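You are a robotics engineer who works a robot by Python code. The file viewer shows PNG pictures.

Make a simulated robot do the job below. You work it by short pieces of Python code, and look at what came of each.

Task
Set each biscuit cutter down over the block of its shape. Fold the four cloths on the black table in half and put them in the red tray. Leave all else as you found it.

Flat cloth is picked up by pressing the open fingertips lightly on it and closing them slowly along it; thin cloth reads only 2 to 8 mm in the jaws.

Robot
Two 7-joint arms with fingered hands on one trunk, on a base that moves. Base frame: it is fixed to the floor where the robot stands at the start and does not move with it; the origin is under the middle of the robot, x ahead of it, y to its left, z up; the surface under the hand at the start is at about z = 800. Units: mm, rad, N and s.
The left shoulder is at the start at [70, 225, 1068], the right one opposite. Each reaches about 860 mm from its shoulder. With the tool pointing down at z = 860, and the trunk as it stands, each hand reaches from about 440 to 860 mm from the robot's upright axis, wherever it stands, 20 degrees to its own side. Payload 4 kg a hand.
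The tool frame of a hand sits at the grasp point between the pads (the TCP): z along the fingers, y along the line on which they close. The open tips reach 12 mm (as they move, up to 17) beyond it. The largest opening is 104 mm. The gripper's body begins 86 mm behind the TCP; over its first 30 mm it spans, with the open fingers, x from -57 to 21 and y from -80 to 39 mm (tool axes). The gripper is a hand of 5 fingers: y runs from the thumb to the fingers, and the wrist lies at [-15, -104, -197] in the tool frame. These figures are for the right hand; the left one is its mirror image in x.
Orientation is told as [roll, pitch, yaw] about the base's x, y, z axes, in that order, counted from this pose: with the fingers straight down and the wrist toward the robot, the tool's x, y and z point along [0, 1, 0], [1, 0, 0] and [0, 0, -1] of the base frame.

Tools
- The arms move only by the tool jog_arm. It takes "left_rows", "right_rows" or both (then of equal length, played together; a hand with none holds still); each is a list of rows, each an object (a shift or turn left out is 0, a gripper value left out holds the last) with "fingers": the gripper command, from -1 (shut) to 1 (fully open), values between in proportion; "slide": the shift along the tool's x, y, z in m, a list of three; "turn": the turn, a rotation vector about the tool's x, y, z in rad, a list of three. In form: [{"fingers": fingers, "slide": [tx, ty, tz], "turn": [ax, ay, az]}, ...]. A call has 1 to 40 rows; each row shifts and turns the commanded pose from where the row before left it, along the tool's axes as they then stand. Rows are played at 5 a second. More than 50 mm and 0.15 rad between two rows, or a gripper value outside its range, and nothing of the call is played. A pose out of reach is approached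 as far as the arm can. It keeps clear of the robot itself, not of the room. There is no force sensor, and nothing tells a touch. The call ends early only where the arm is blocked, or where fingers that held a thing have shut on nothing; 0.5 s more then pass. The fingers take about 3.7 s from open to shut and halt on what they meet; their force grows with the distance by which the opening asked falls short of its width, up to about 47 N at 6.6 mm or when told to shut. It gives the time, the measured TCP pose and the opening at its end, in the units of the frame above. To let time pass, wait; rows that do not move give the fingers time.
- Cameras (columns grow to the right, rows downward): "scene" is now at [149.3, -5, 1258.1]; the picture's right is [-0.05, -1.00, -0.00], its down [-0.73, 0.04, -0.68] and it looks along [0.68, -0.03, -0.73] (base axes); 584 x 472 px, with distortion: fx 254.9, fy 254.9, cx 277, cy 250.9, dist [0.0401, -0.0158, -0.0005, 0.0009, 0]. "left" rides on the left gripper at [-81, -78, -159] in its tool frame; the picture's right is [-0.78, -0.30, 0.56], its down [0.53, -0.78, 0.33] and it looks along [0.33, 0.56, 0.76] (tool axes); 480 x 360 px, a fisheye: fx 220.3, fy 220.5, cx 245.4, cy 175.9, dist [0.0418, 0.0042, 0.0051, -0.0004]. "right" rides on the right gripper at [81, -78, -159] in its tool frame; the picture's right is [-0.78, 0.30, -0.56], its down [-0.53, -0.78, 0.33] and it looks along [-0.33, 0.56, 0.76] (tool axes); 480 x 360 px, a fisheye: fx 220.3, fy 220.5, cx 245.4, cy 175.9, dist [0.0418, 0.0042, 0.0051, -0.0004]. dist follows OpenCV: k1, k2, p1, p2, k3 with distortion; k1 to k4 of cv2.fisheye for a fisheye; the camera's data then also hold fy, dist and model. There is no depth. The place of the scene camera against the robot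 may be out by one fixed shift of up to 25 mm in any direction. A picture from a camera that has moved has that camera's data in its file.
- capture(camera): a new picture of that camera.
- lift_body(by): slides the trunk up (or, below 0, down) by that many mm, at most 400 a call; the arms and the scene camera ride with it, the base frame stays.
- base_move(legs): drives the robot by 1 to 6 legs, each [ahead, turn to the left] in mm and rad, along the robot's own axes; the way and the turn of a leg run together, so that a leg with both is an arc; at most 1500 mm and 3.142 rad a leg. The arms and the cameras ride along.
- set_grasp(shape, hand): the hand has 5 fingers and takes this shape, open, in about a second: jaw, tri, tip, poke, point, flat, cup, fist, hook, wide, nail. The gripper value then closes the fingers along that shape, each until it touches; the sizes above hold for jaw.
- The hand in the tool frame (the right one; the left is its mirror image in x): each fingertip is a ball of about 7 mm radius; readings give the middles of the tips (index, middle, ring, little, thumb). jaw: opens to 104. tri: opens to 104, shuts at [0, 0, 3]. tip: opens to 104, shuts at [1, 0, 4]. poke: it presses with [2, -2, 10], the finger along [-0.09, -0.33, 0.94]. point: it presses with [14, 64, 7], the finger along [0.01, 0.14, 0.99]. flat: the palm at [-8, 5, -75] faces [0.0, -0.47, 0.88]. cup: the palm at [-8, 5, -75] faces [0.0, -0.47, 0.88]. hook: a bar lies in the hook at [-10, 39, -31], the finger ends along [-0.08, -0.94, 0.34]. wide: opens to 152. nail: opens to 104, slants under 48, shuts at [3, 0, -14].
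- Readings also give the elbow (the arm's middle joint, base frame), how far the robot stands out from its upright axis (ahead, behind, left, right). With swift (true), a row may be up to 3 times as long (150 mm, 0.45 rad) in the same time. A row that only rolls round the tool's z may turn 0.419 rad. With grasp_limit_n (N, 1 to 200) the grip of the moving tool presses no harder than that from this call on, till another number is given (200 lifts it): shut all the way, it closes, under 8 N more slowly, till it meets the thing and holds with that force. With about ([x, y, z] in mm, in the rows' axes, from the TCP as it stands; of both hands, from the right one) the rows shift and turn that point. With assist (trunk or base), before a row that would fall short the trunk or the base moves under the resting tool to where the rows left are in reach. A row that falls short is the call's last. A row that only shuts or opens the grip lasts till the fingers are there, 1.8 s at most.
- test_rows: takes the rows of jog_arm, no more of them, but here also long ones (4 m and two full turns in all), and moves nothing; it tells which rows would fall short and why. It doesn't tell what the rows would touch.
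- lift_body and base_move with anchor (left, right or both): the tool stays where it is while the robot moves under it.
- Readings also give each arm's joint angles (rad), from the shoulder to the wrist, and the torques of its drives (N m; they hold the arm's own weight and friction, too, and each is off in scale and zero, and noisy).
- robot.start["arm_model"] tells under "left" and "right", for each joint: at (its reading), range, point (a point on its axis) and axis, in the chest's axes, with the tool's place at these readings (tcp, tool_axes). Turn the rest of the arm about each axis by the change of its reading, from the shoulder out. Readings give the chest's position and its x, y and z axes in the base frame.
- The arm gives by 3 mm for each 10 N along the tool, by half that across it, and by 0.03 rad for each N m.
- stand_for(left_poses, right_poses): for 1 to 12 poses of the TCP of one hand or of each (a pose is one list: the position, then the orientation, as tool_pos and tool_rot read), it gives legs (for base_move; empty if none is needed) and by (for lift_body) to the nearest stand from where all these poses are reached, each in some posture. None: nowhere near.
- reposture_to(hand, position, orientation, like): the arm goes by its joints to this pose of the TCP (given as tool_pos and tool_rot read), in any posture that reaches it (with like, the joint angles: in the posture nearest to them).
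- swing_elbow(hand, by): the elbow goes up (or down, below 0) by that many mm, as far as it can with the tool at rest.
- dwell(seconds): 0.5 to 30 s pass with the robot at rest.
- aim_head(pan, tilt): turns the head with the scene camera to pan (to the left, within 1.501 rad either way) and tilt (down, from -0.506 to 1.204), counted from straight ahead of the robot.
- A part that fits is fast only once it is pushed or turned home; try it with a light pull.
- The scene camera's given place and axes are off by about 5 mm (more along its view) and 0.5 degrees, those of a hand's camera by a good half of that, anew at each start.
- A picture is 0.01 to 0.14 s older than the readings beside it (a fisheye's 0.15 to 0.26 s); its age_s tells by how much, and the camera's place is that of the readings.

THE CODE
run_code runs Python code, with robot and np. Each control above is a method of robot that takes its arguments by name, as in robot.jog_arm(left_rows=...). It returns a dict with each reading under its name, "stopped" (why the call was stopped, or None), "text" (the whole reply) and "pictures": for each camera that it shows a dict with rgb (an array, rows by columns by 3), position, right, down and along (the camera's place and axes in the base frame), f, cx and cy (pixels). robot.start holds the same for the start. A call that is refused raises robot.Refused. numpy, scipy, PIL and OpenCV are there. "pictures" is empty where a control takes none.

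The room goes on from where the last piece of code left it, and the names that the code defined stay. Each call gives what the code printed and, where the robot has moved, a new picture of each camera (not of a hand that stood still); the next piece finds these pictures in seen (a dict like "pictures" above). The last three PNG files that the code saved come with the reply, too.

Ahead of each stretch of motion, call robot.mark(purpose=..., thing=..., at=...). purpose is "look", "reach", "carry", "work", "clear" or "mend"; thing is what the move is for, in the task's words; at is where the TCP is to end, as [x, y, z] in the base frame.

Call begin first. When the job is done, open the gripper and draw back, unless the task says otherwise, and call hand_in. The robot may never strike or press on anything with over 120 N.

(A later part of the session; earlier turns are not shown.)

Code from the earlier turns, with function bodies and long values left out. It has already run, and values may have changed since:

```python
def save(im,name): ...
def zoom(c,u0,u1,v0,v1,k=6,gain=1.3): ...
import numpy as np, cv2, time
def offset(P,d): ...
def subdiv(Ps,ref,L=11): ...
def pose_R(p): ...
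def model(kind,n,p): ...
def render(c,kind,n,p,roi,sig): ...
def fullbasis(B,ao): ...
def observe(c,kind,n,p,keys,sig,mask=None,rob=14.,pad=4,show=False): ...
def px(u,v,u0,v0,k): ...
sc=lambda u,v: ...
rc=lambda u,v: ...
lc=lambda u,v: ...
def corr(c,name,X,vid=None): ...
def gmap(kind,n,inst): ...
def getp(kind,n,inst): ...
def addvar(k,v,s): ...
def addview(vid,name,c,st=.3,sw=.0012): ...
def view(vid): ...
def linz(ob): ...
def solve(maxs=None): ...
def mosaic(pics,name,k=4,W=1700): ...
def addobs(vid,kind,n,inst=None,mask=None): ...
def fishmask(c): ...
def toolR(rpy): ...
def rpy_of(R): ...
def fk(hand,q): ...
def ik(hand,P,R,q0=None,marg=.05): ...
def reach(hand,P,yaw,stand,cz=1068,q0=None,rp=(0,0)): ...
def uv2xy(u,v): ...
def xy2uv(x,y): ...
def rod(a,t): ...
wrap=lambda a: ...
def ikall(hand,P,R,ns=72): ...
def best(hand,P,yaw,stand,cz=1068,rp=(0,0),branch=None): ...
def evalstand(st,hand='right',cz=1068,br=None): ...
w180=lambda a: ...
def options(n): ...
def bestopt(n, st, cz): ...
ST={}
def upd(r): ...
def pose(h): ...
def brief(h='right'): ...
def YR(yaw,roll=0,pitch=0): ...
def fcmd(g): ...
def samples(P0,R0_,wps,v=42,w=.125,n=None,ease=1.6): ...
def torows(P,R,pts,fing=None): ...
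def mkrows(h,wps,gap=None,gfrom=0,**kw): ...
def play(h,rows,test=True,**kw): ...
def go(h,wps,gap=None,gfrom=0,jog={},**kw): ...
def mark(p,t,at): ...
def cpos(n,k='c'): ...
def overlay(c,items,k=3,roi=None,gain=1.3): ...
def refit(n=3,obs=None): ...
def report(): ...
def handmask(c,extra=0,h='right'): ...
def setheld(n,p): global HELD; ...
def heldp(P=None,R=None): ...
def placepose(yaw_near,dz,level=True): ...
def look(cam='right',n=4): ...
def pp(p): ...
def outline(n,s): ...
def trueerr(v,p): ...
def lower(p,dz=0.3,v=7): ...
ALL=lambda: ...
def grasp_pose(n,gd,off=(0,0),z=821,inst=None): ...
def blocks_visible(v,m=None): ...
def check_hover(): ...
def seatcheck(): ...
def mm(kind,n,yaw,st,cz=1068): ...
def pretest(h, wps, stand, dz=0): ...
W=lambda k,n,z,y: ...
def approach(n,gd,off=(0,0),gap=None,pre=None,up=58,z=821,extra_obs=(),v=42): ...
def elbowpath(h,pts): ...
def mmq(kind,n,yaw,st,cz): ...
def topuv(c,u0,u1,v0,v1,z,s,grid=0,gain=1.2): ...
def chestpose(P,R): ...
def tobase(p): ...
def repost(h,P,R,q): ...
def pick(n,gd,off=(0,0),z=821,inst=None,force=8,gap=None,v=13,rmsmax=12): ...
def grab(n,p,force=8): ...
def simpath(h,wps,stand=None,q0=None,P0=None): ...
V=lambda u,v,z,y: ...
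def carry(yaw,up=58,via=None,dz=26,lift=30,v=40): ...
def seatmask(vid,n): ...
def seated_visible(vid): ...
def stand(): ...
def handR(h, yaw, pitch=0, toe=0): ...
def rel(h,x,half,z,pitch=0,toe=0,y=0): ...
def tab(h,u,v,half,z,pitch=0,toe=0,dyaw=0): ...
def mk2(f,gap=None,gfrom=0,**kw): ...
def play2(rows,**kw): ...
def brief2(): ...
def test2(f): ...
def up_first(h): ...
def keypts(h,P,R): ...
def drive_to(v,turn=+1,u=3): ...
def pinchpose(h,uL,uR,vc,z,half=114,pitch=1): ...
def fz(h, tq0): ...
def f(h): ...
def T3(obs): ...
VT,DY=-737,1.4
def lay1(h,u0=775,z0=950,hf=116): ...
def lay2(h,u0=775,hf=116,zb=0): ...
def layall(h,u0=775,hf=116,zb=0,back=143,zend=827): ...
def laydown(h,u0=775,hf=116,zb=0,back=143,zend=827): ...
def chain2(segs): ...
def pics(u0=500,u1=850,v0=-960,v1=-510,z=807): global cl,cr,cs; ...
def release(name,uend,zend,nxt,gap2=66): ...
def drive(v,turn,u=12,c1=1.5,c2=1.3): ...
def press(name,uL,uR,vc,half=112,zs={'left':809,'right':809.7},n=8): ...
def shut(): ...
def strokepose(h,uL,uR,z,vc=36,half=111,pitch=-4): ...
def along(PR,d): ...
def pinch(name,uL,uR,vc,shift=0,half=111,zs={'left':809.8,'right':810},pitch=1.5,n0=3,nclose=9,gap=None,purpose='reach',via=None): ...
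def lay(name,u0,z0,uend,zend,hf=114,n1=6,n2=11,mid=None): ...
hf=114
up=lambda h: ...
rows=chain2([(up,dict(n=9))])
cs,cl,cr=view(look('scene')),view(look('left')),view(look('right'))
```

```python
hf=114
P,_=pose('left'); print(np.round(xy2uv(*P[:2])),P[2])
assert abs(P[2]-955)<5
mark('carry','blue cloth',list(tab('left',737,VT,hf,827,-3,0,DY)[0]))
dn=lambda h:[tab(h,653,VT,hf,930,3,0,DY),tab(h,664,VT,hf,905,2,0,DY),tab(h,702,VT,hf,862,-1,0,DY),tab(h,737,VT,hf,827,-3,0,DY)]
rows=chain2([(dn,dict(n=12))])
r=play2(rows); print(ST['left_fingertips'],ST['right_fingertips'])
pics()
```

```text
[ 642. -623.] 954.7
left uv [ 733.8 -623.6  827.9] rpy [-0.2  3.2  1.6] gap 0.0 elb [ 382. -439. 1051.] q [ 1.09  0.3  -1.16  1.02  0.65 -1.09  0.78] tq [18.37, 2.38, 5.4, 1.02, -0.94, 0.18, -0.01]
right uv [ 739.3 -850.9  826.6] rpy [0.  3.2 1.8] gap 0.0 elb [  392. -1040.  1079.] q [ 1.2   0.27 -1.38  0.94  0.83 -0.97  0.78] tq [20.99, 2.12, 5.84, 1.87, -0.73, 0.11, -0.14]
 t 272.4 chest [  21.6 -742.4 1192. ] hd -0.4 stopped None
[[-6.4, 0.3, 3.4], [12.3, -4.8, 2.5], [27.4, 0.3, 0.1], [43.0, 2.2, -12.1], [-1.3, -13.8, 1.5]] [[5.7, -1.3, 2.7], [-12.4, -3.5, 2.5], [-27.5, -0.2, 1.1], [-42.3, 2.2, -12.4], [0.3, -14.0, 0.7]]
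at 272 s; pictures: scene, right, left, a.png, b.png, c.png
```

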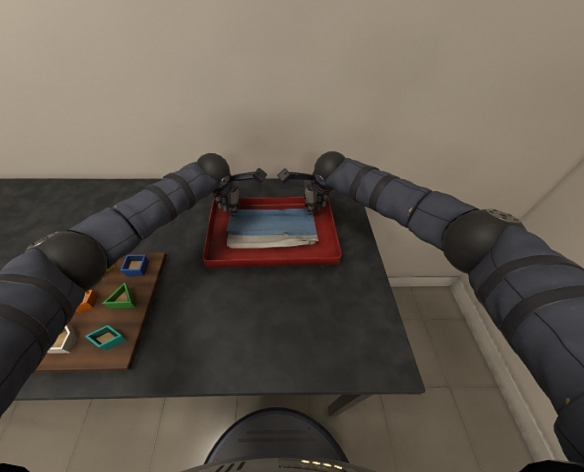

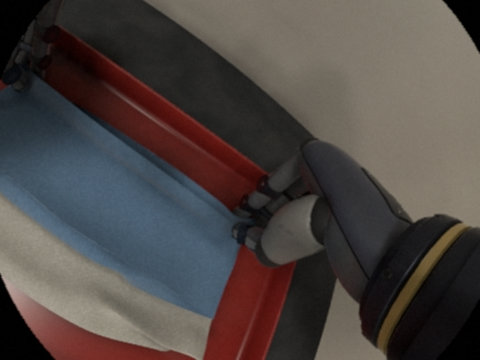

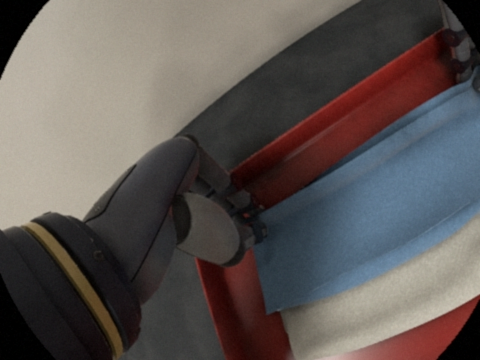

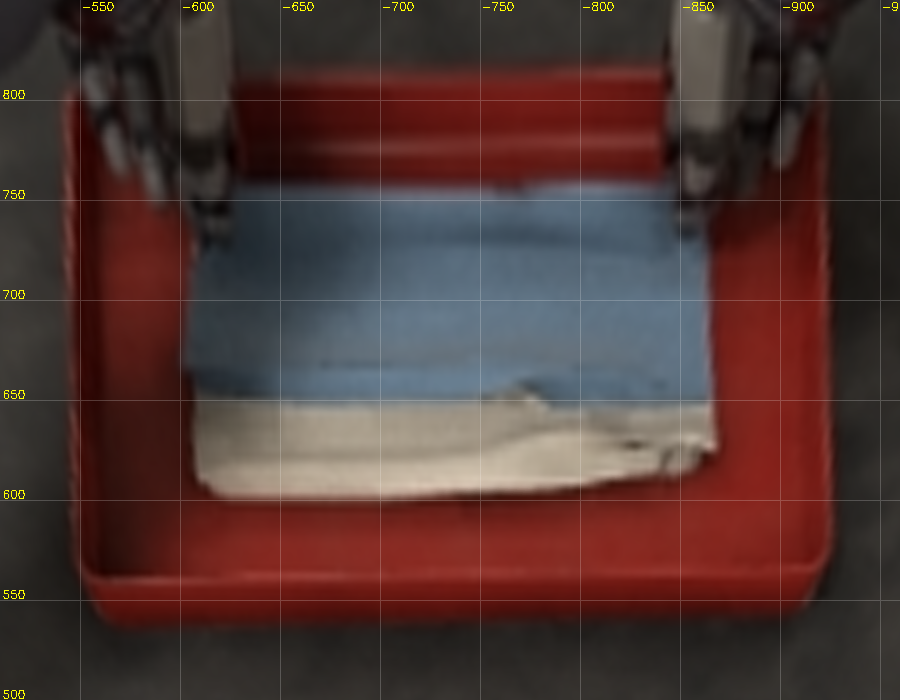

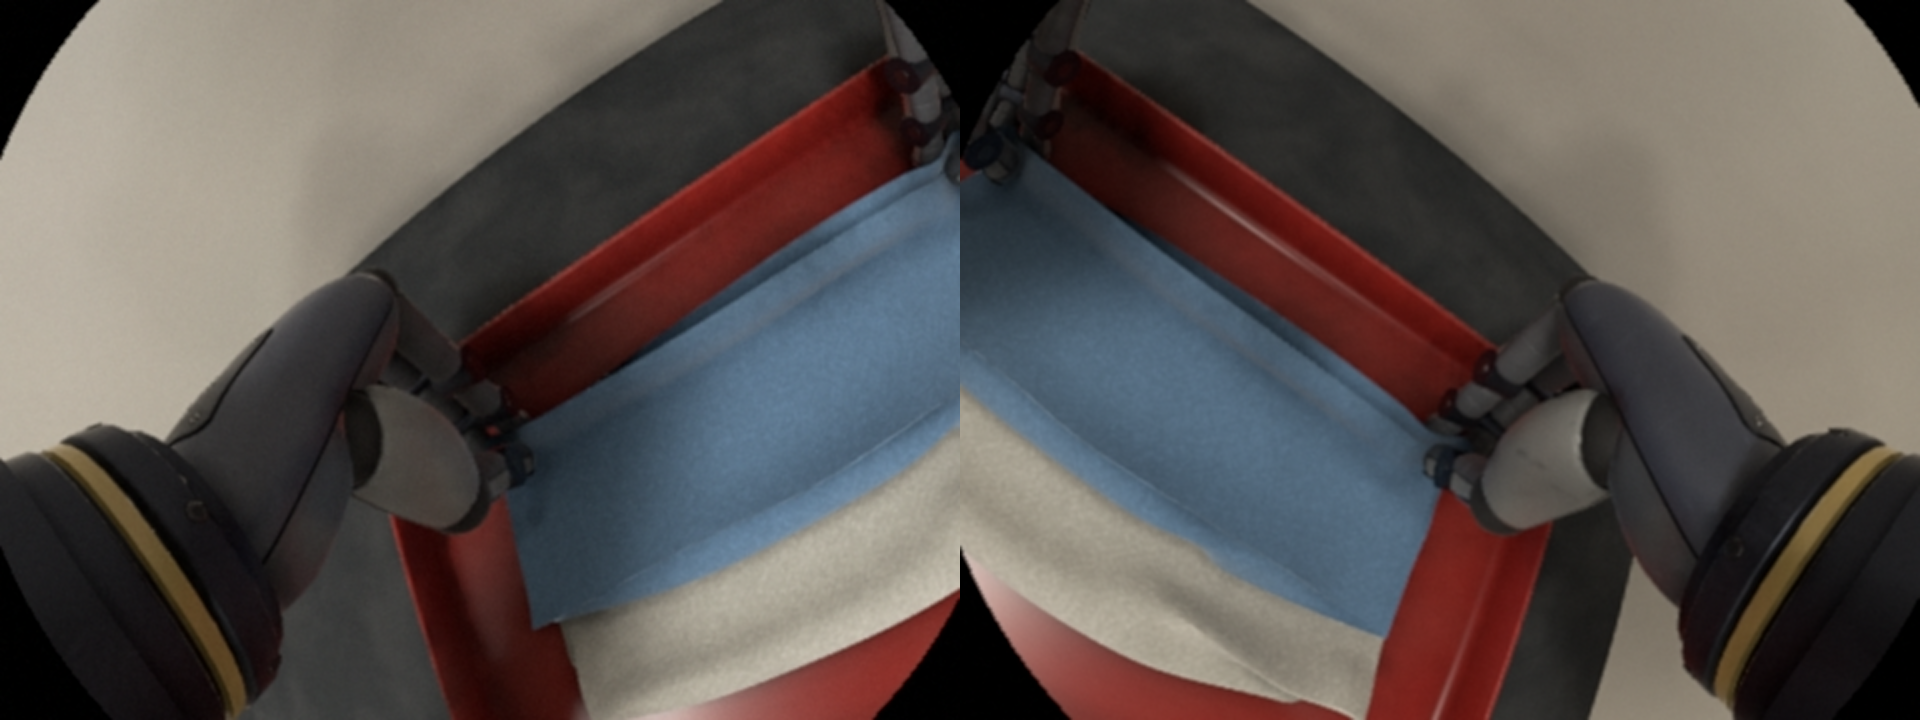

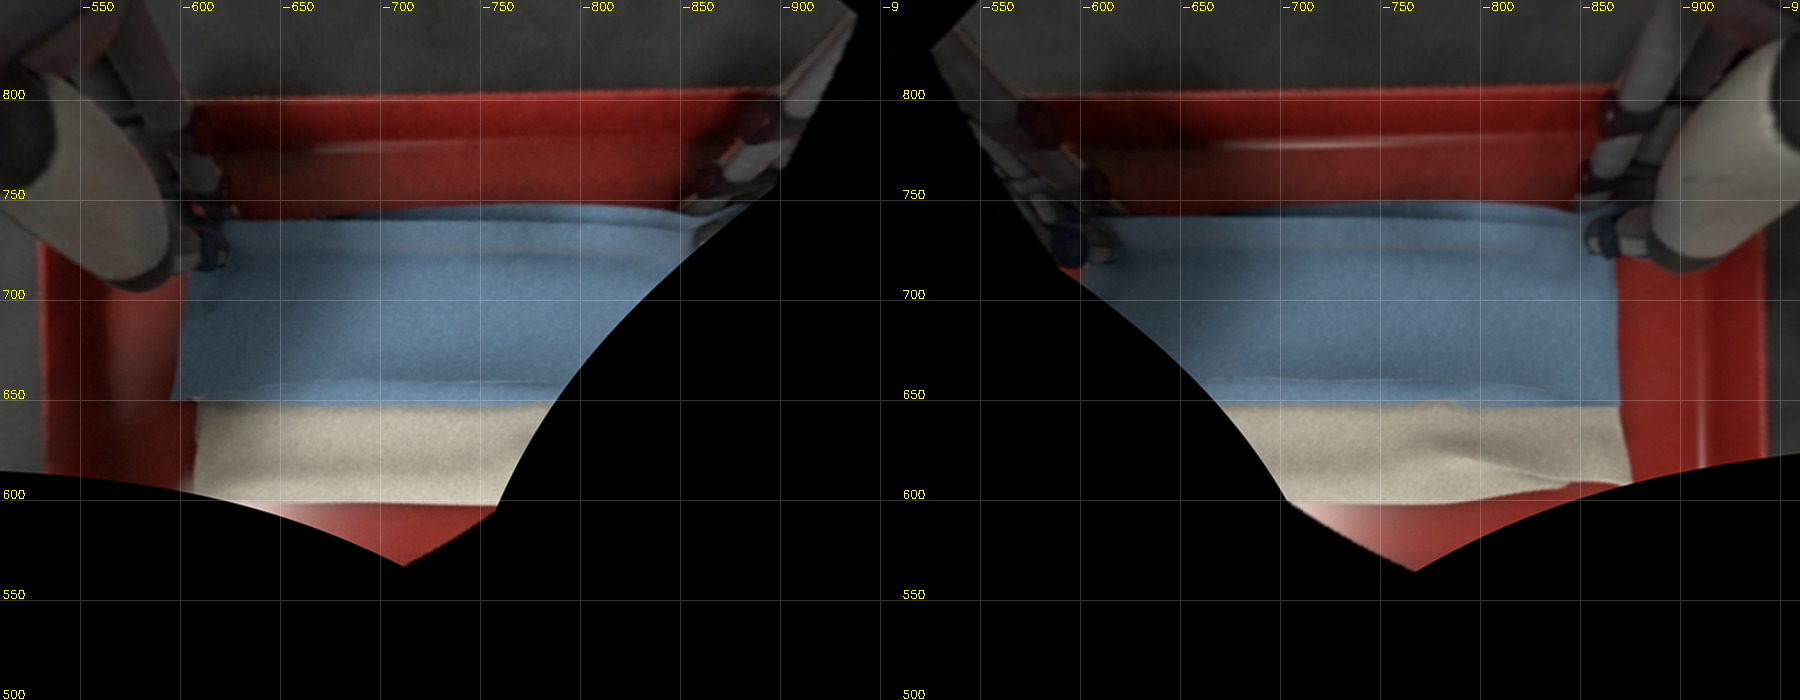

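```python
save(zoom(cl,240,480,190,360,7,1.7),'a')
save(zoom(cr,0,240,170,360,7,1.7),'b')
save(zoom(cs,215,330,195,260,12,1.6),'c')
```

```text
at 272 s; pictures: a.png, b.png, c.png
```

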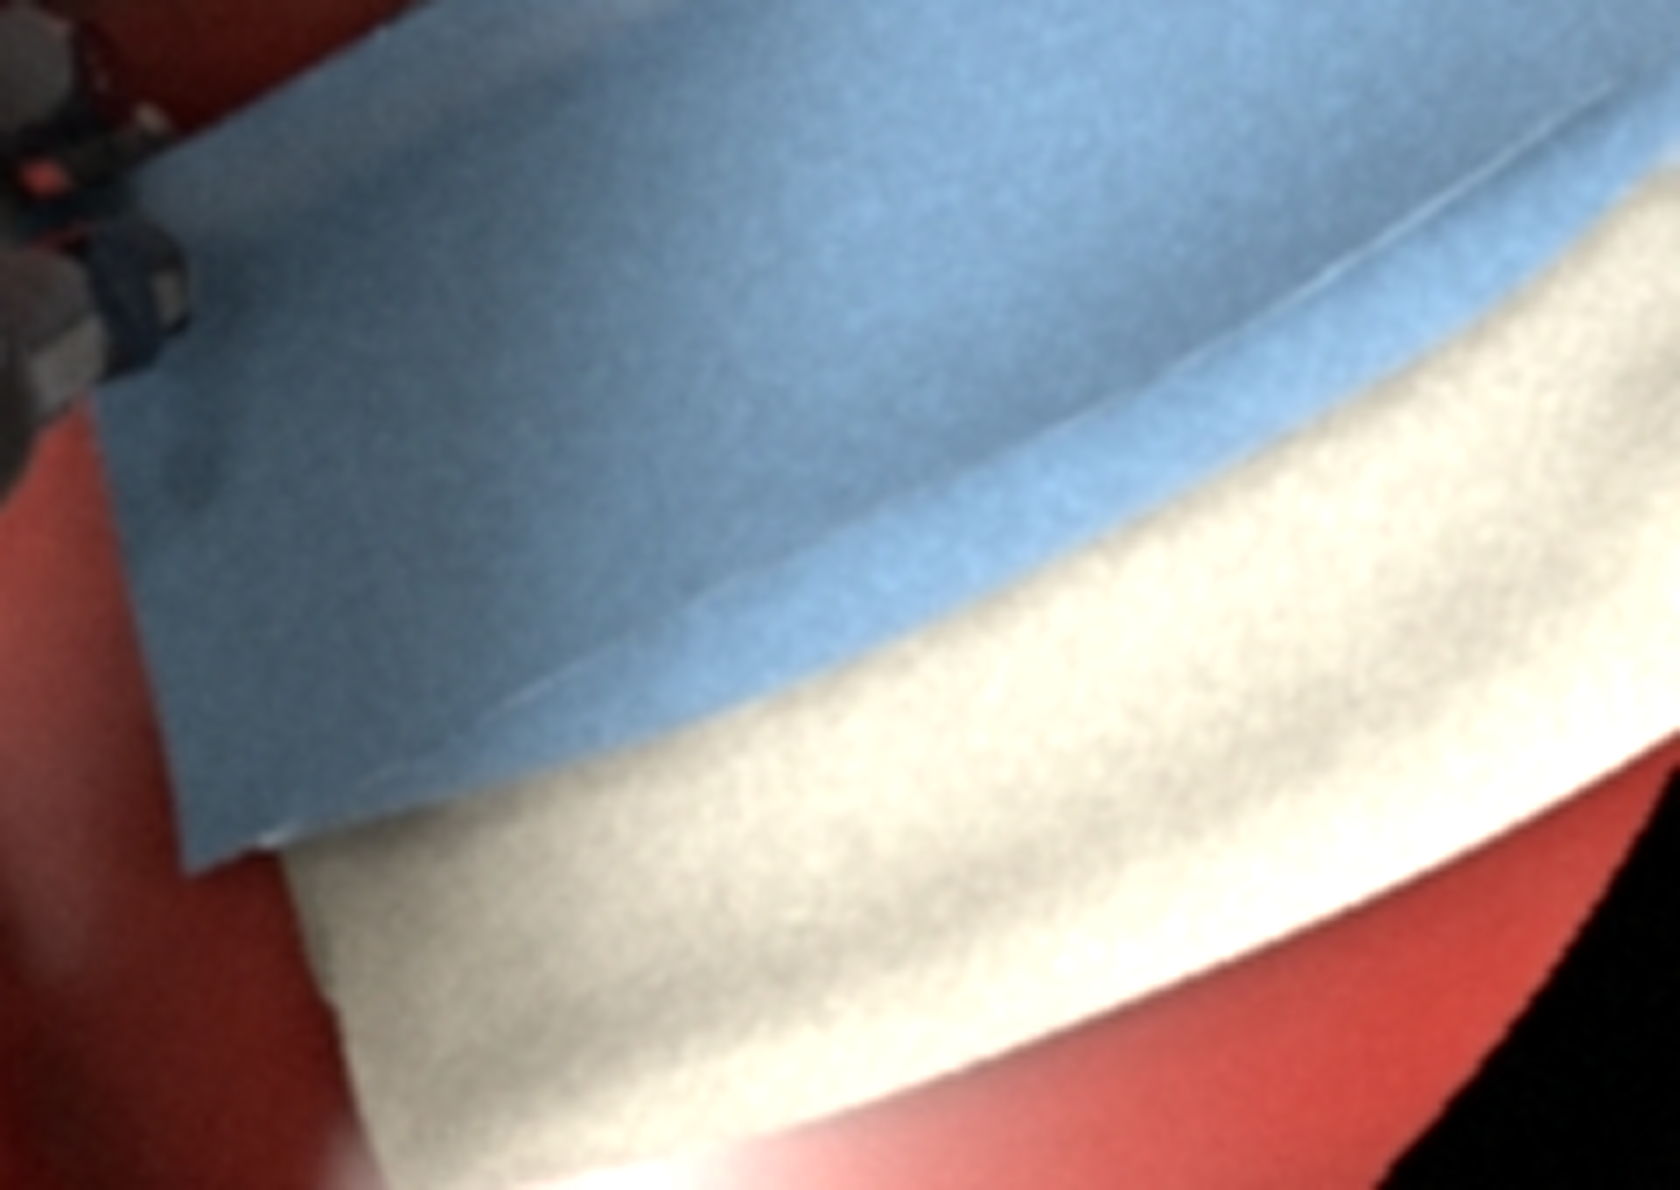

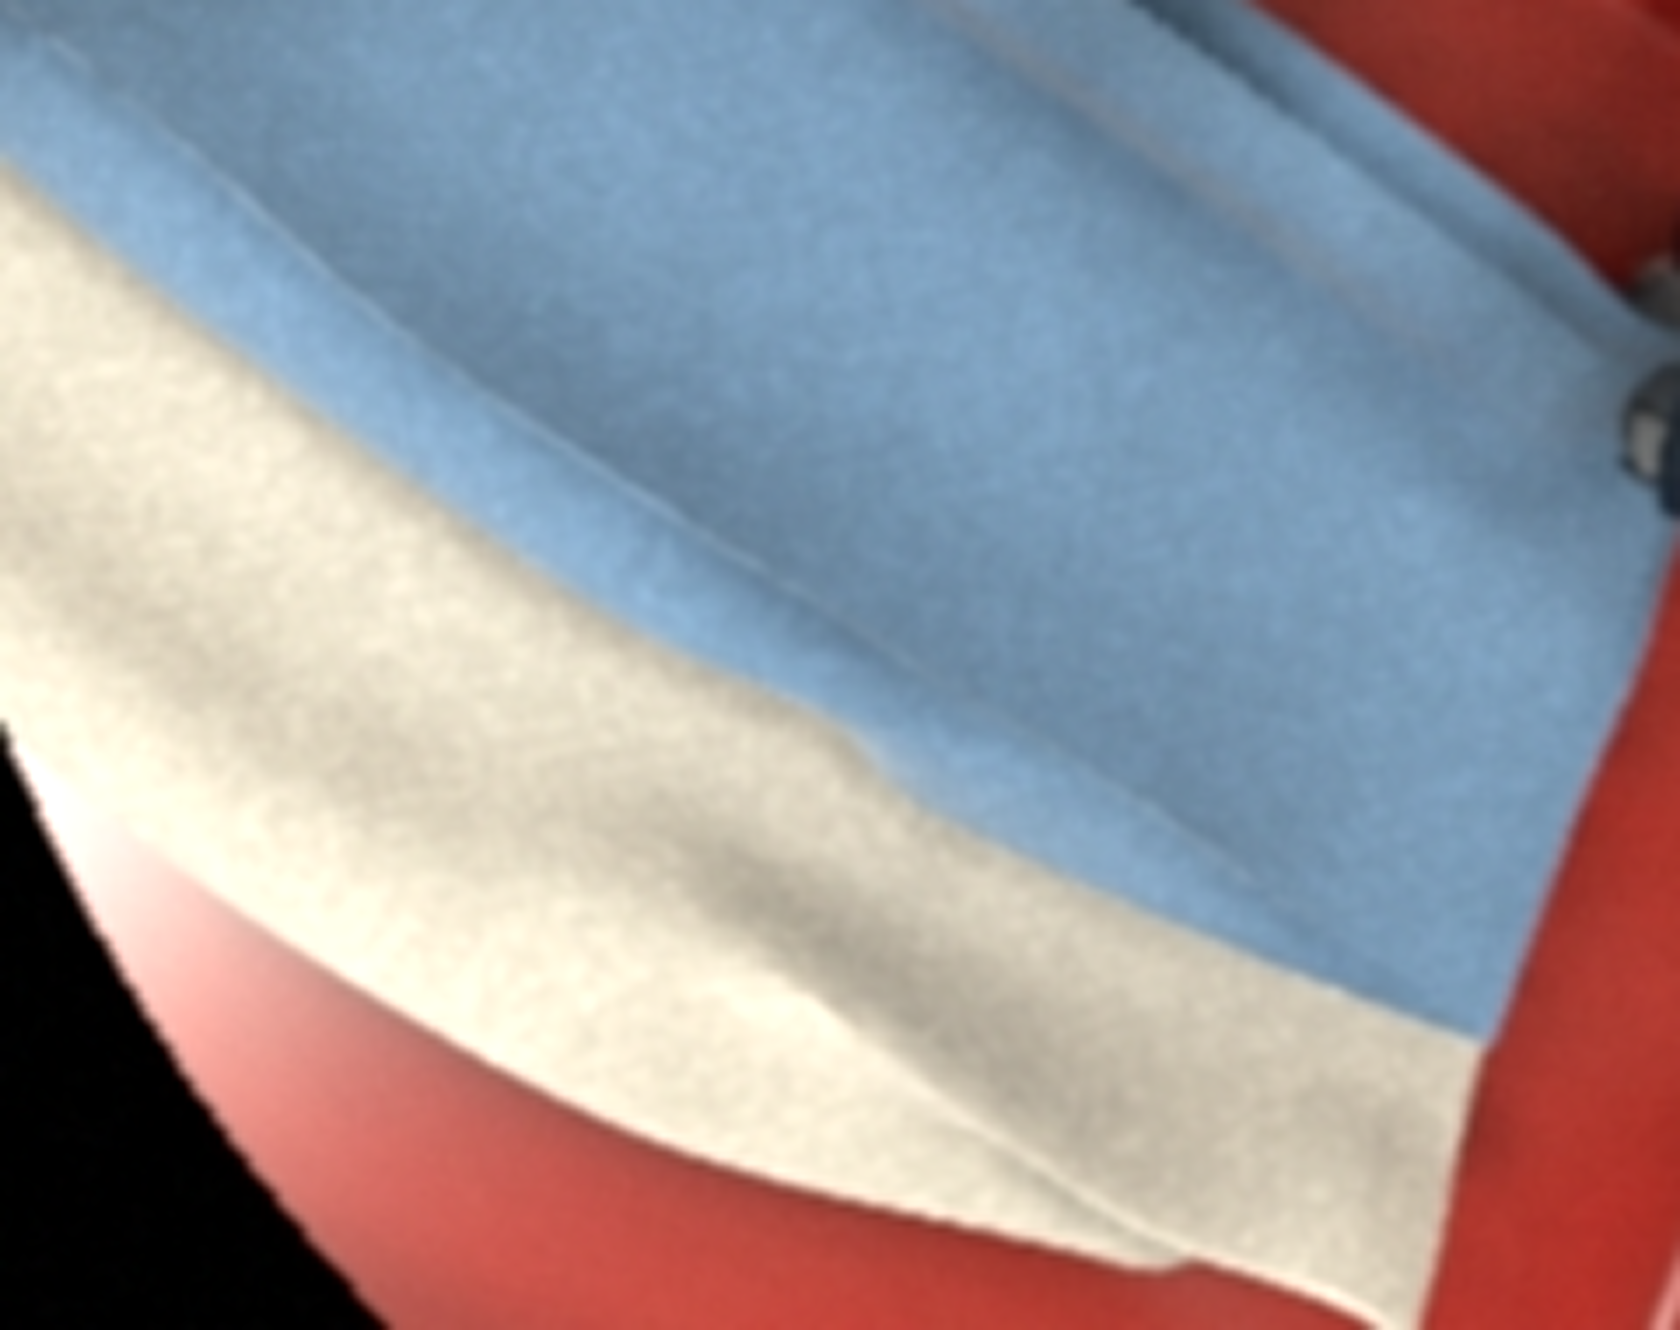

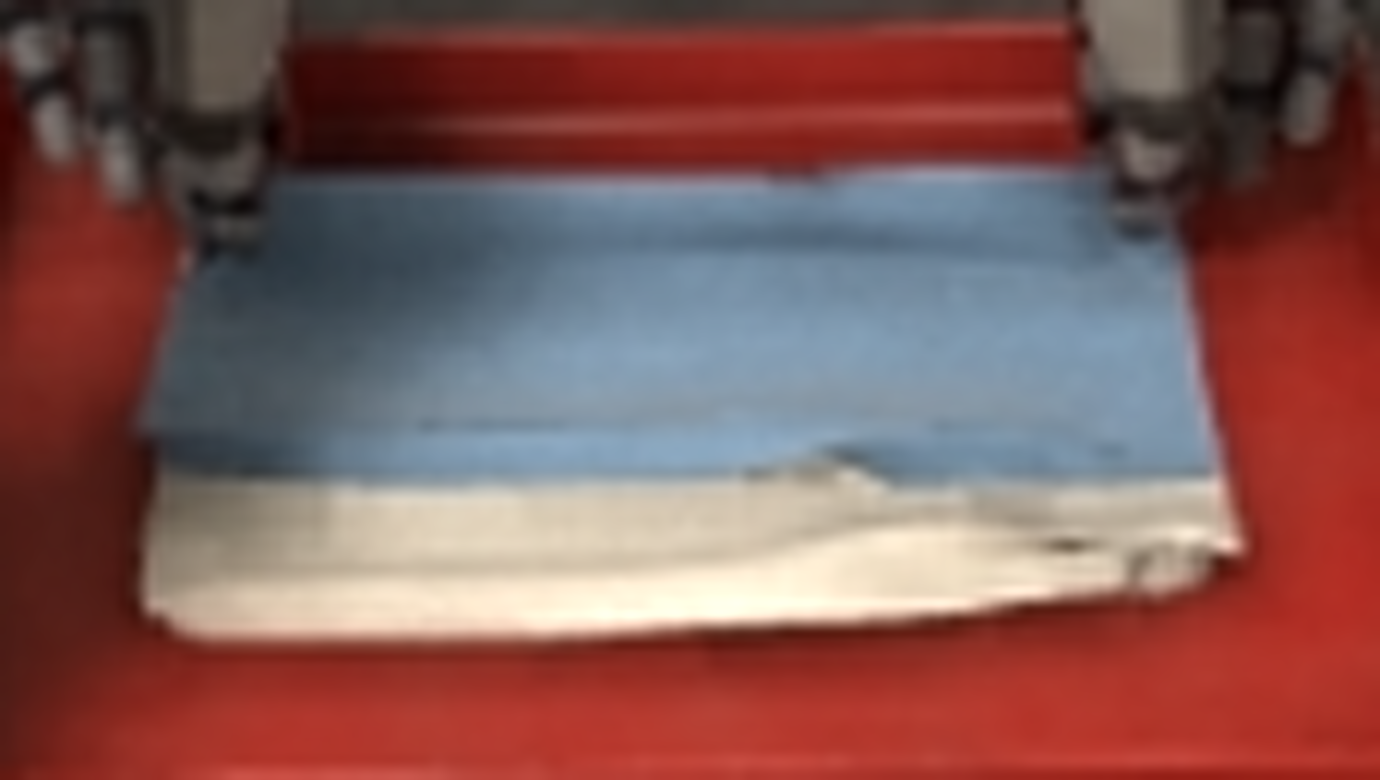

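```python
mark('carry','blue cloth',list(tab('left',747,VT,hf,824,-3,0,DY)[0]))
rows=chain2([(lambda h:[tab(h,747,VT,hf,824,-3,0,DY)],dict(n=3))])
r=play2(rows)
mark('clear','blue cloth',list(rel('left',560,113,935,3)[0]))
rows=chain2([(lambda h:[tab(h,751,VT,hf,825,-3,0,DY)],dict(n=5,gap=22)),
             (lambda h:[tab(h,754,VT,hf+1,858,-1,0,DY)],dict(n=3)),
             (lambda h:[tab(h,715,VT,hf,905,2,0,DY),rel(h,560,113,935,3)],dict(n=7,gap=49))])
r=play2(rows); print(ST['left_fingertips'],ST['right_fingertips'])
pics()
```

```text
left uv [ 744.1 -622.6  824.1] rpy [-0.2  3.2  1.2] gap 0.0 elb [ 386. -449. 1053.] q [ 1.1   0.27 -1.16  0.94  0.67 -1.05  0.73] tq [18.87, 1.95, 5.07, 0.04, -0.92, 0.04, 0.03]
right uv [ 749.1 -850.1  824. ] rpy [0.  3.2 1.3] gap 0.0 elb [  395. -1027.  1079.] q [ 1.21  0.23 -1.37  0.86  0.84 -0.95  0.74] tq [21.77, 2.62, 5.32, 2.06, -0.72, 0.06, -0.09]
 t 273.3 chest [  21.6 -742.3 1192. ] hd -0.4 stopped None
left uv [ 583.1 -633.1  932.8] rpy [ 0.3 -3.1 -0.3] gap 48.0 elb [ 340. -343. 1058.] q [ 1.04  0.62 -1.14  1.95  0.56 -1.52  1.13] tq [15.49, 1.42, 7.65, 0.78, -0.75, 0.31, -0.01]
right uv [ 581.7 -859.9  933.8] rpy [-0.1 -3.1 -0.3] gap 48.6 elb [  347. -1160.  1110.] q [ 1.25  0.67 -1.4   1.95  0.66 -1.41  1.27] tq [16.37, 2.33, 7.68, 2.35, -0.7, 0.04, 0.0]
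 t 277.5 chest [  22.5 -742.3 1191.8] hd -0.4 stopped None
[[-5.8, 30.5, 3.7], [10.5, 31.8, 4.7], [27.3, 32.1, -0.2], [41.9, 34.0, -12.8], [-0.2, -33.0, 3.0]] [[5.7, 30.7, 3.9], [-11.3, 32.0, 3.5], [-28.2, 32.3, -0.3], [-41.7, 33.6, -11.5], [0.0, -33.6, 2.8]]
at 278 s; pictures: scene, right, left, a.png, b.png, c.png
```

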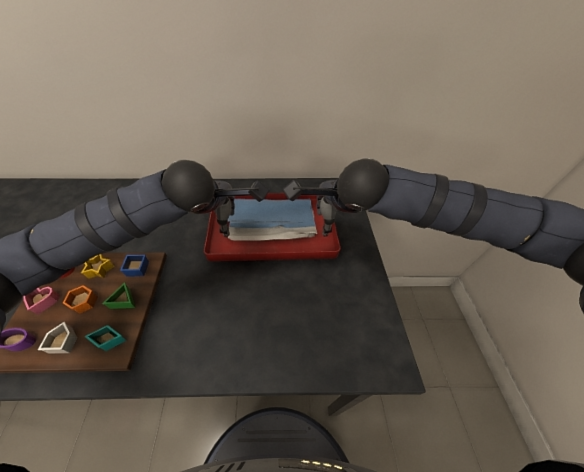

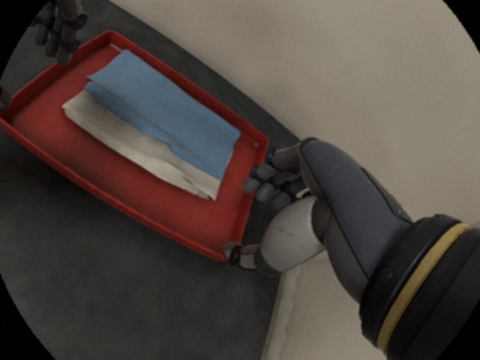

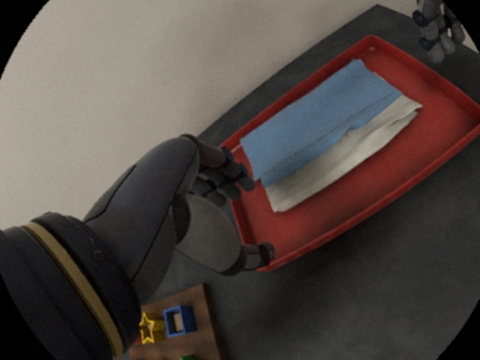

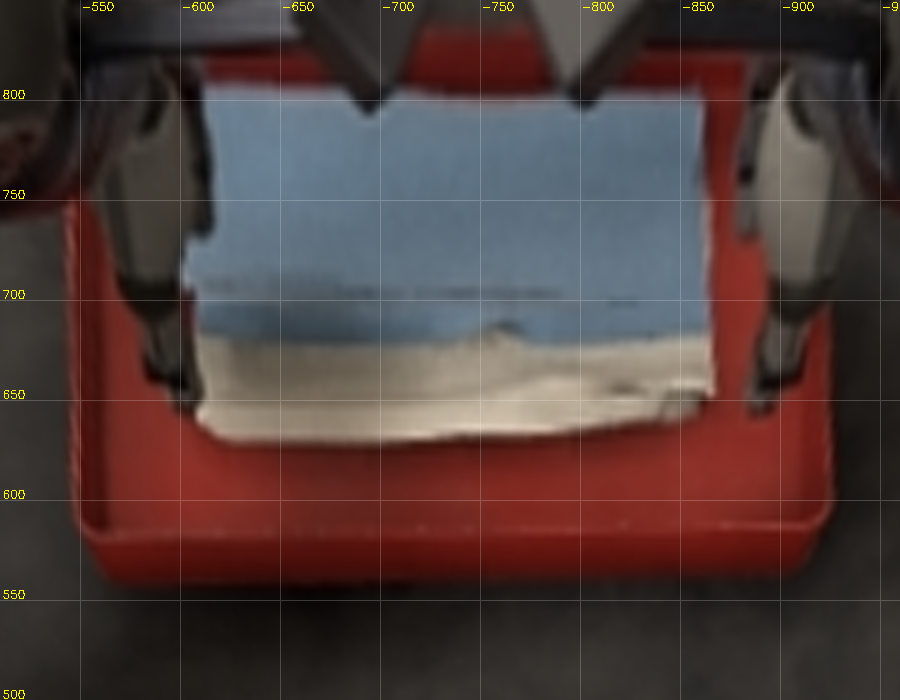

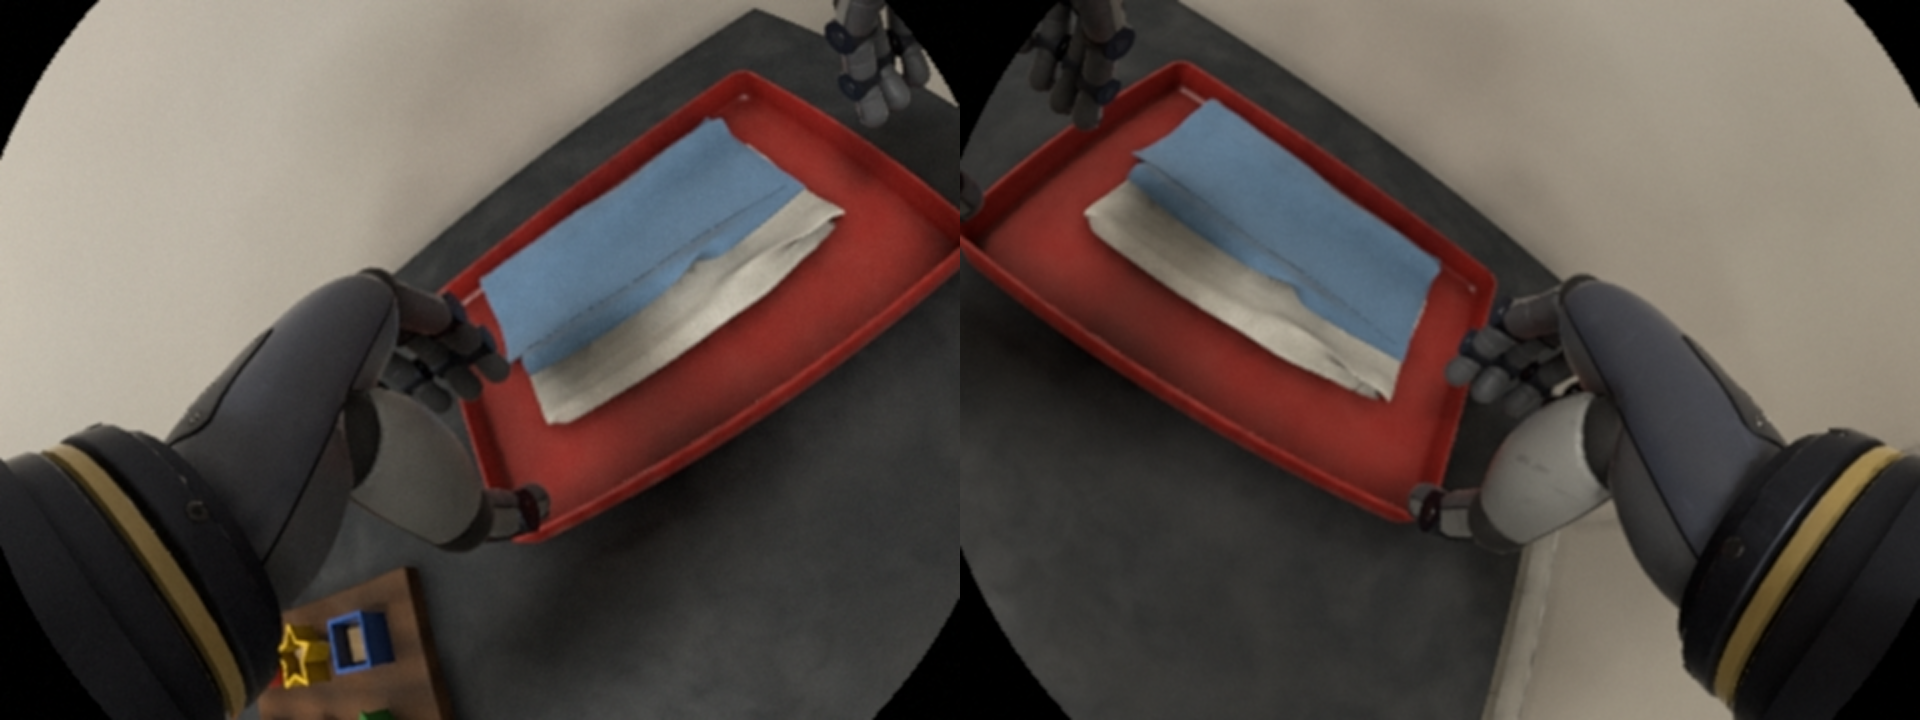

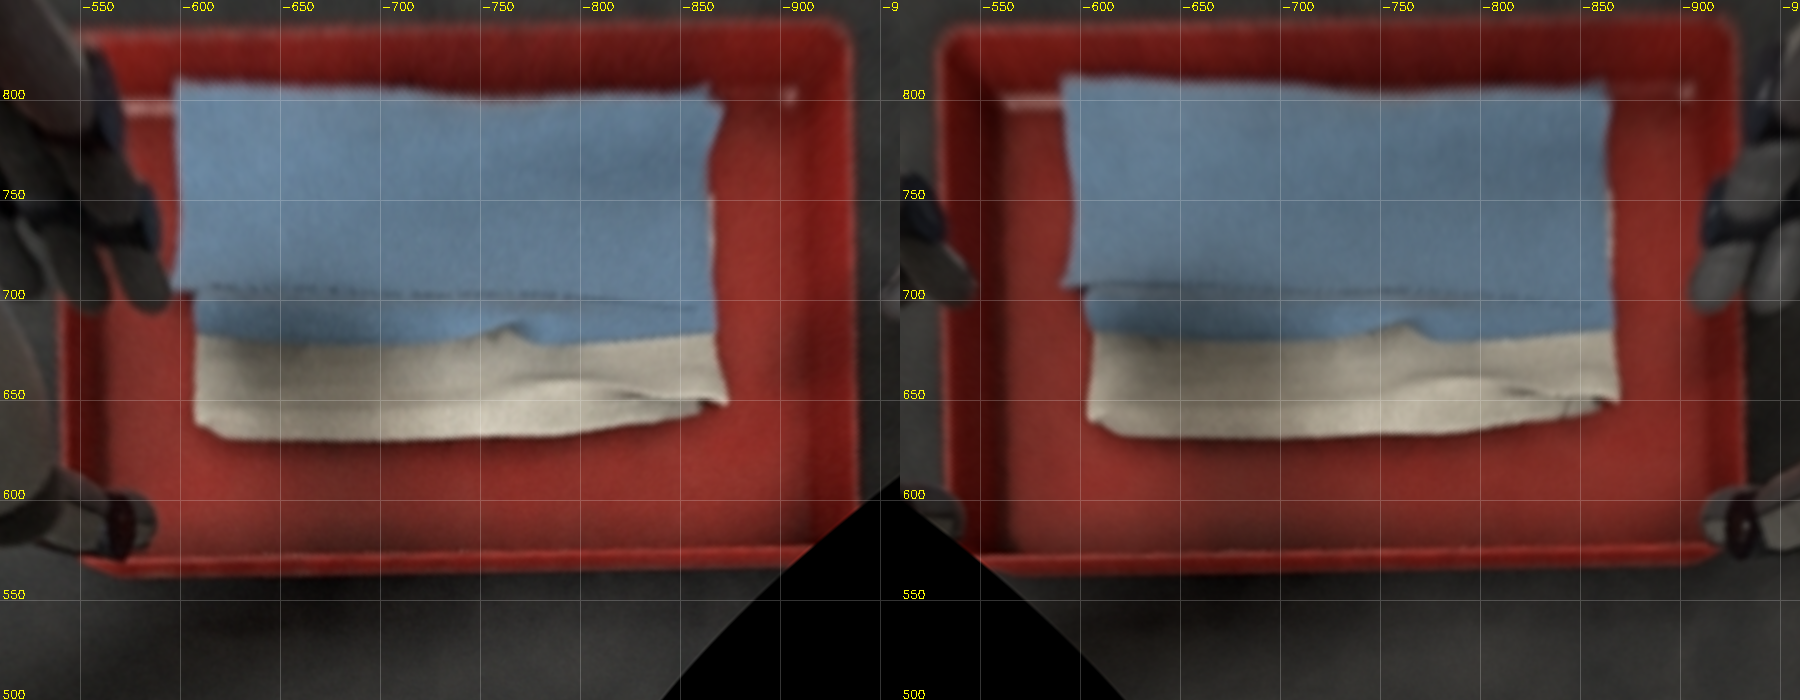

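```python
save(zoom(cl,220,440,45,230,8,1.6),'a')
save(zoom(cr,50,260,35,215,8,1.6),'b')
save(zoom(cs,200,345,185,265,11,1.5),'c')
```

```text
at 278 s; pictures: a.png, b.png, c.png
```

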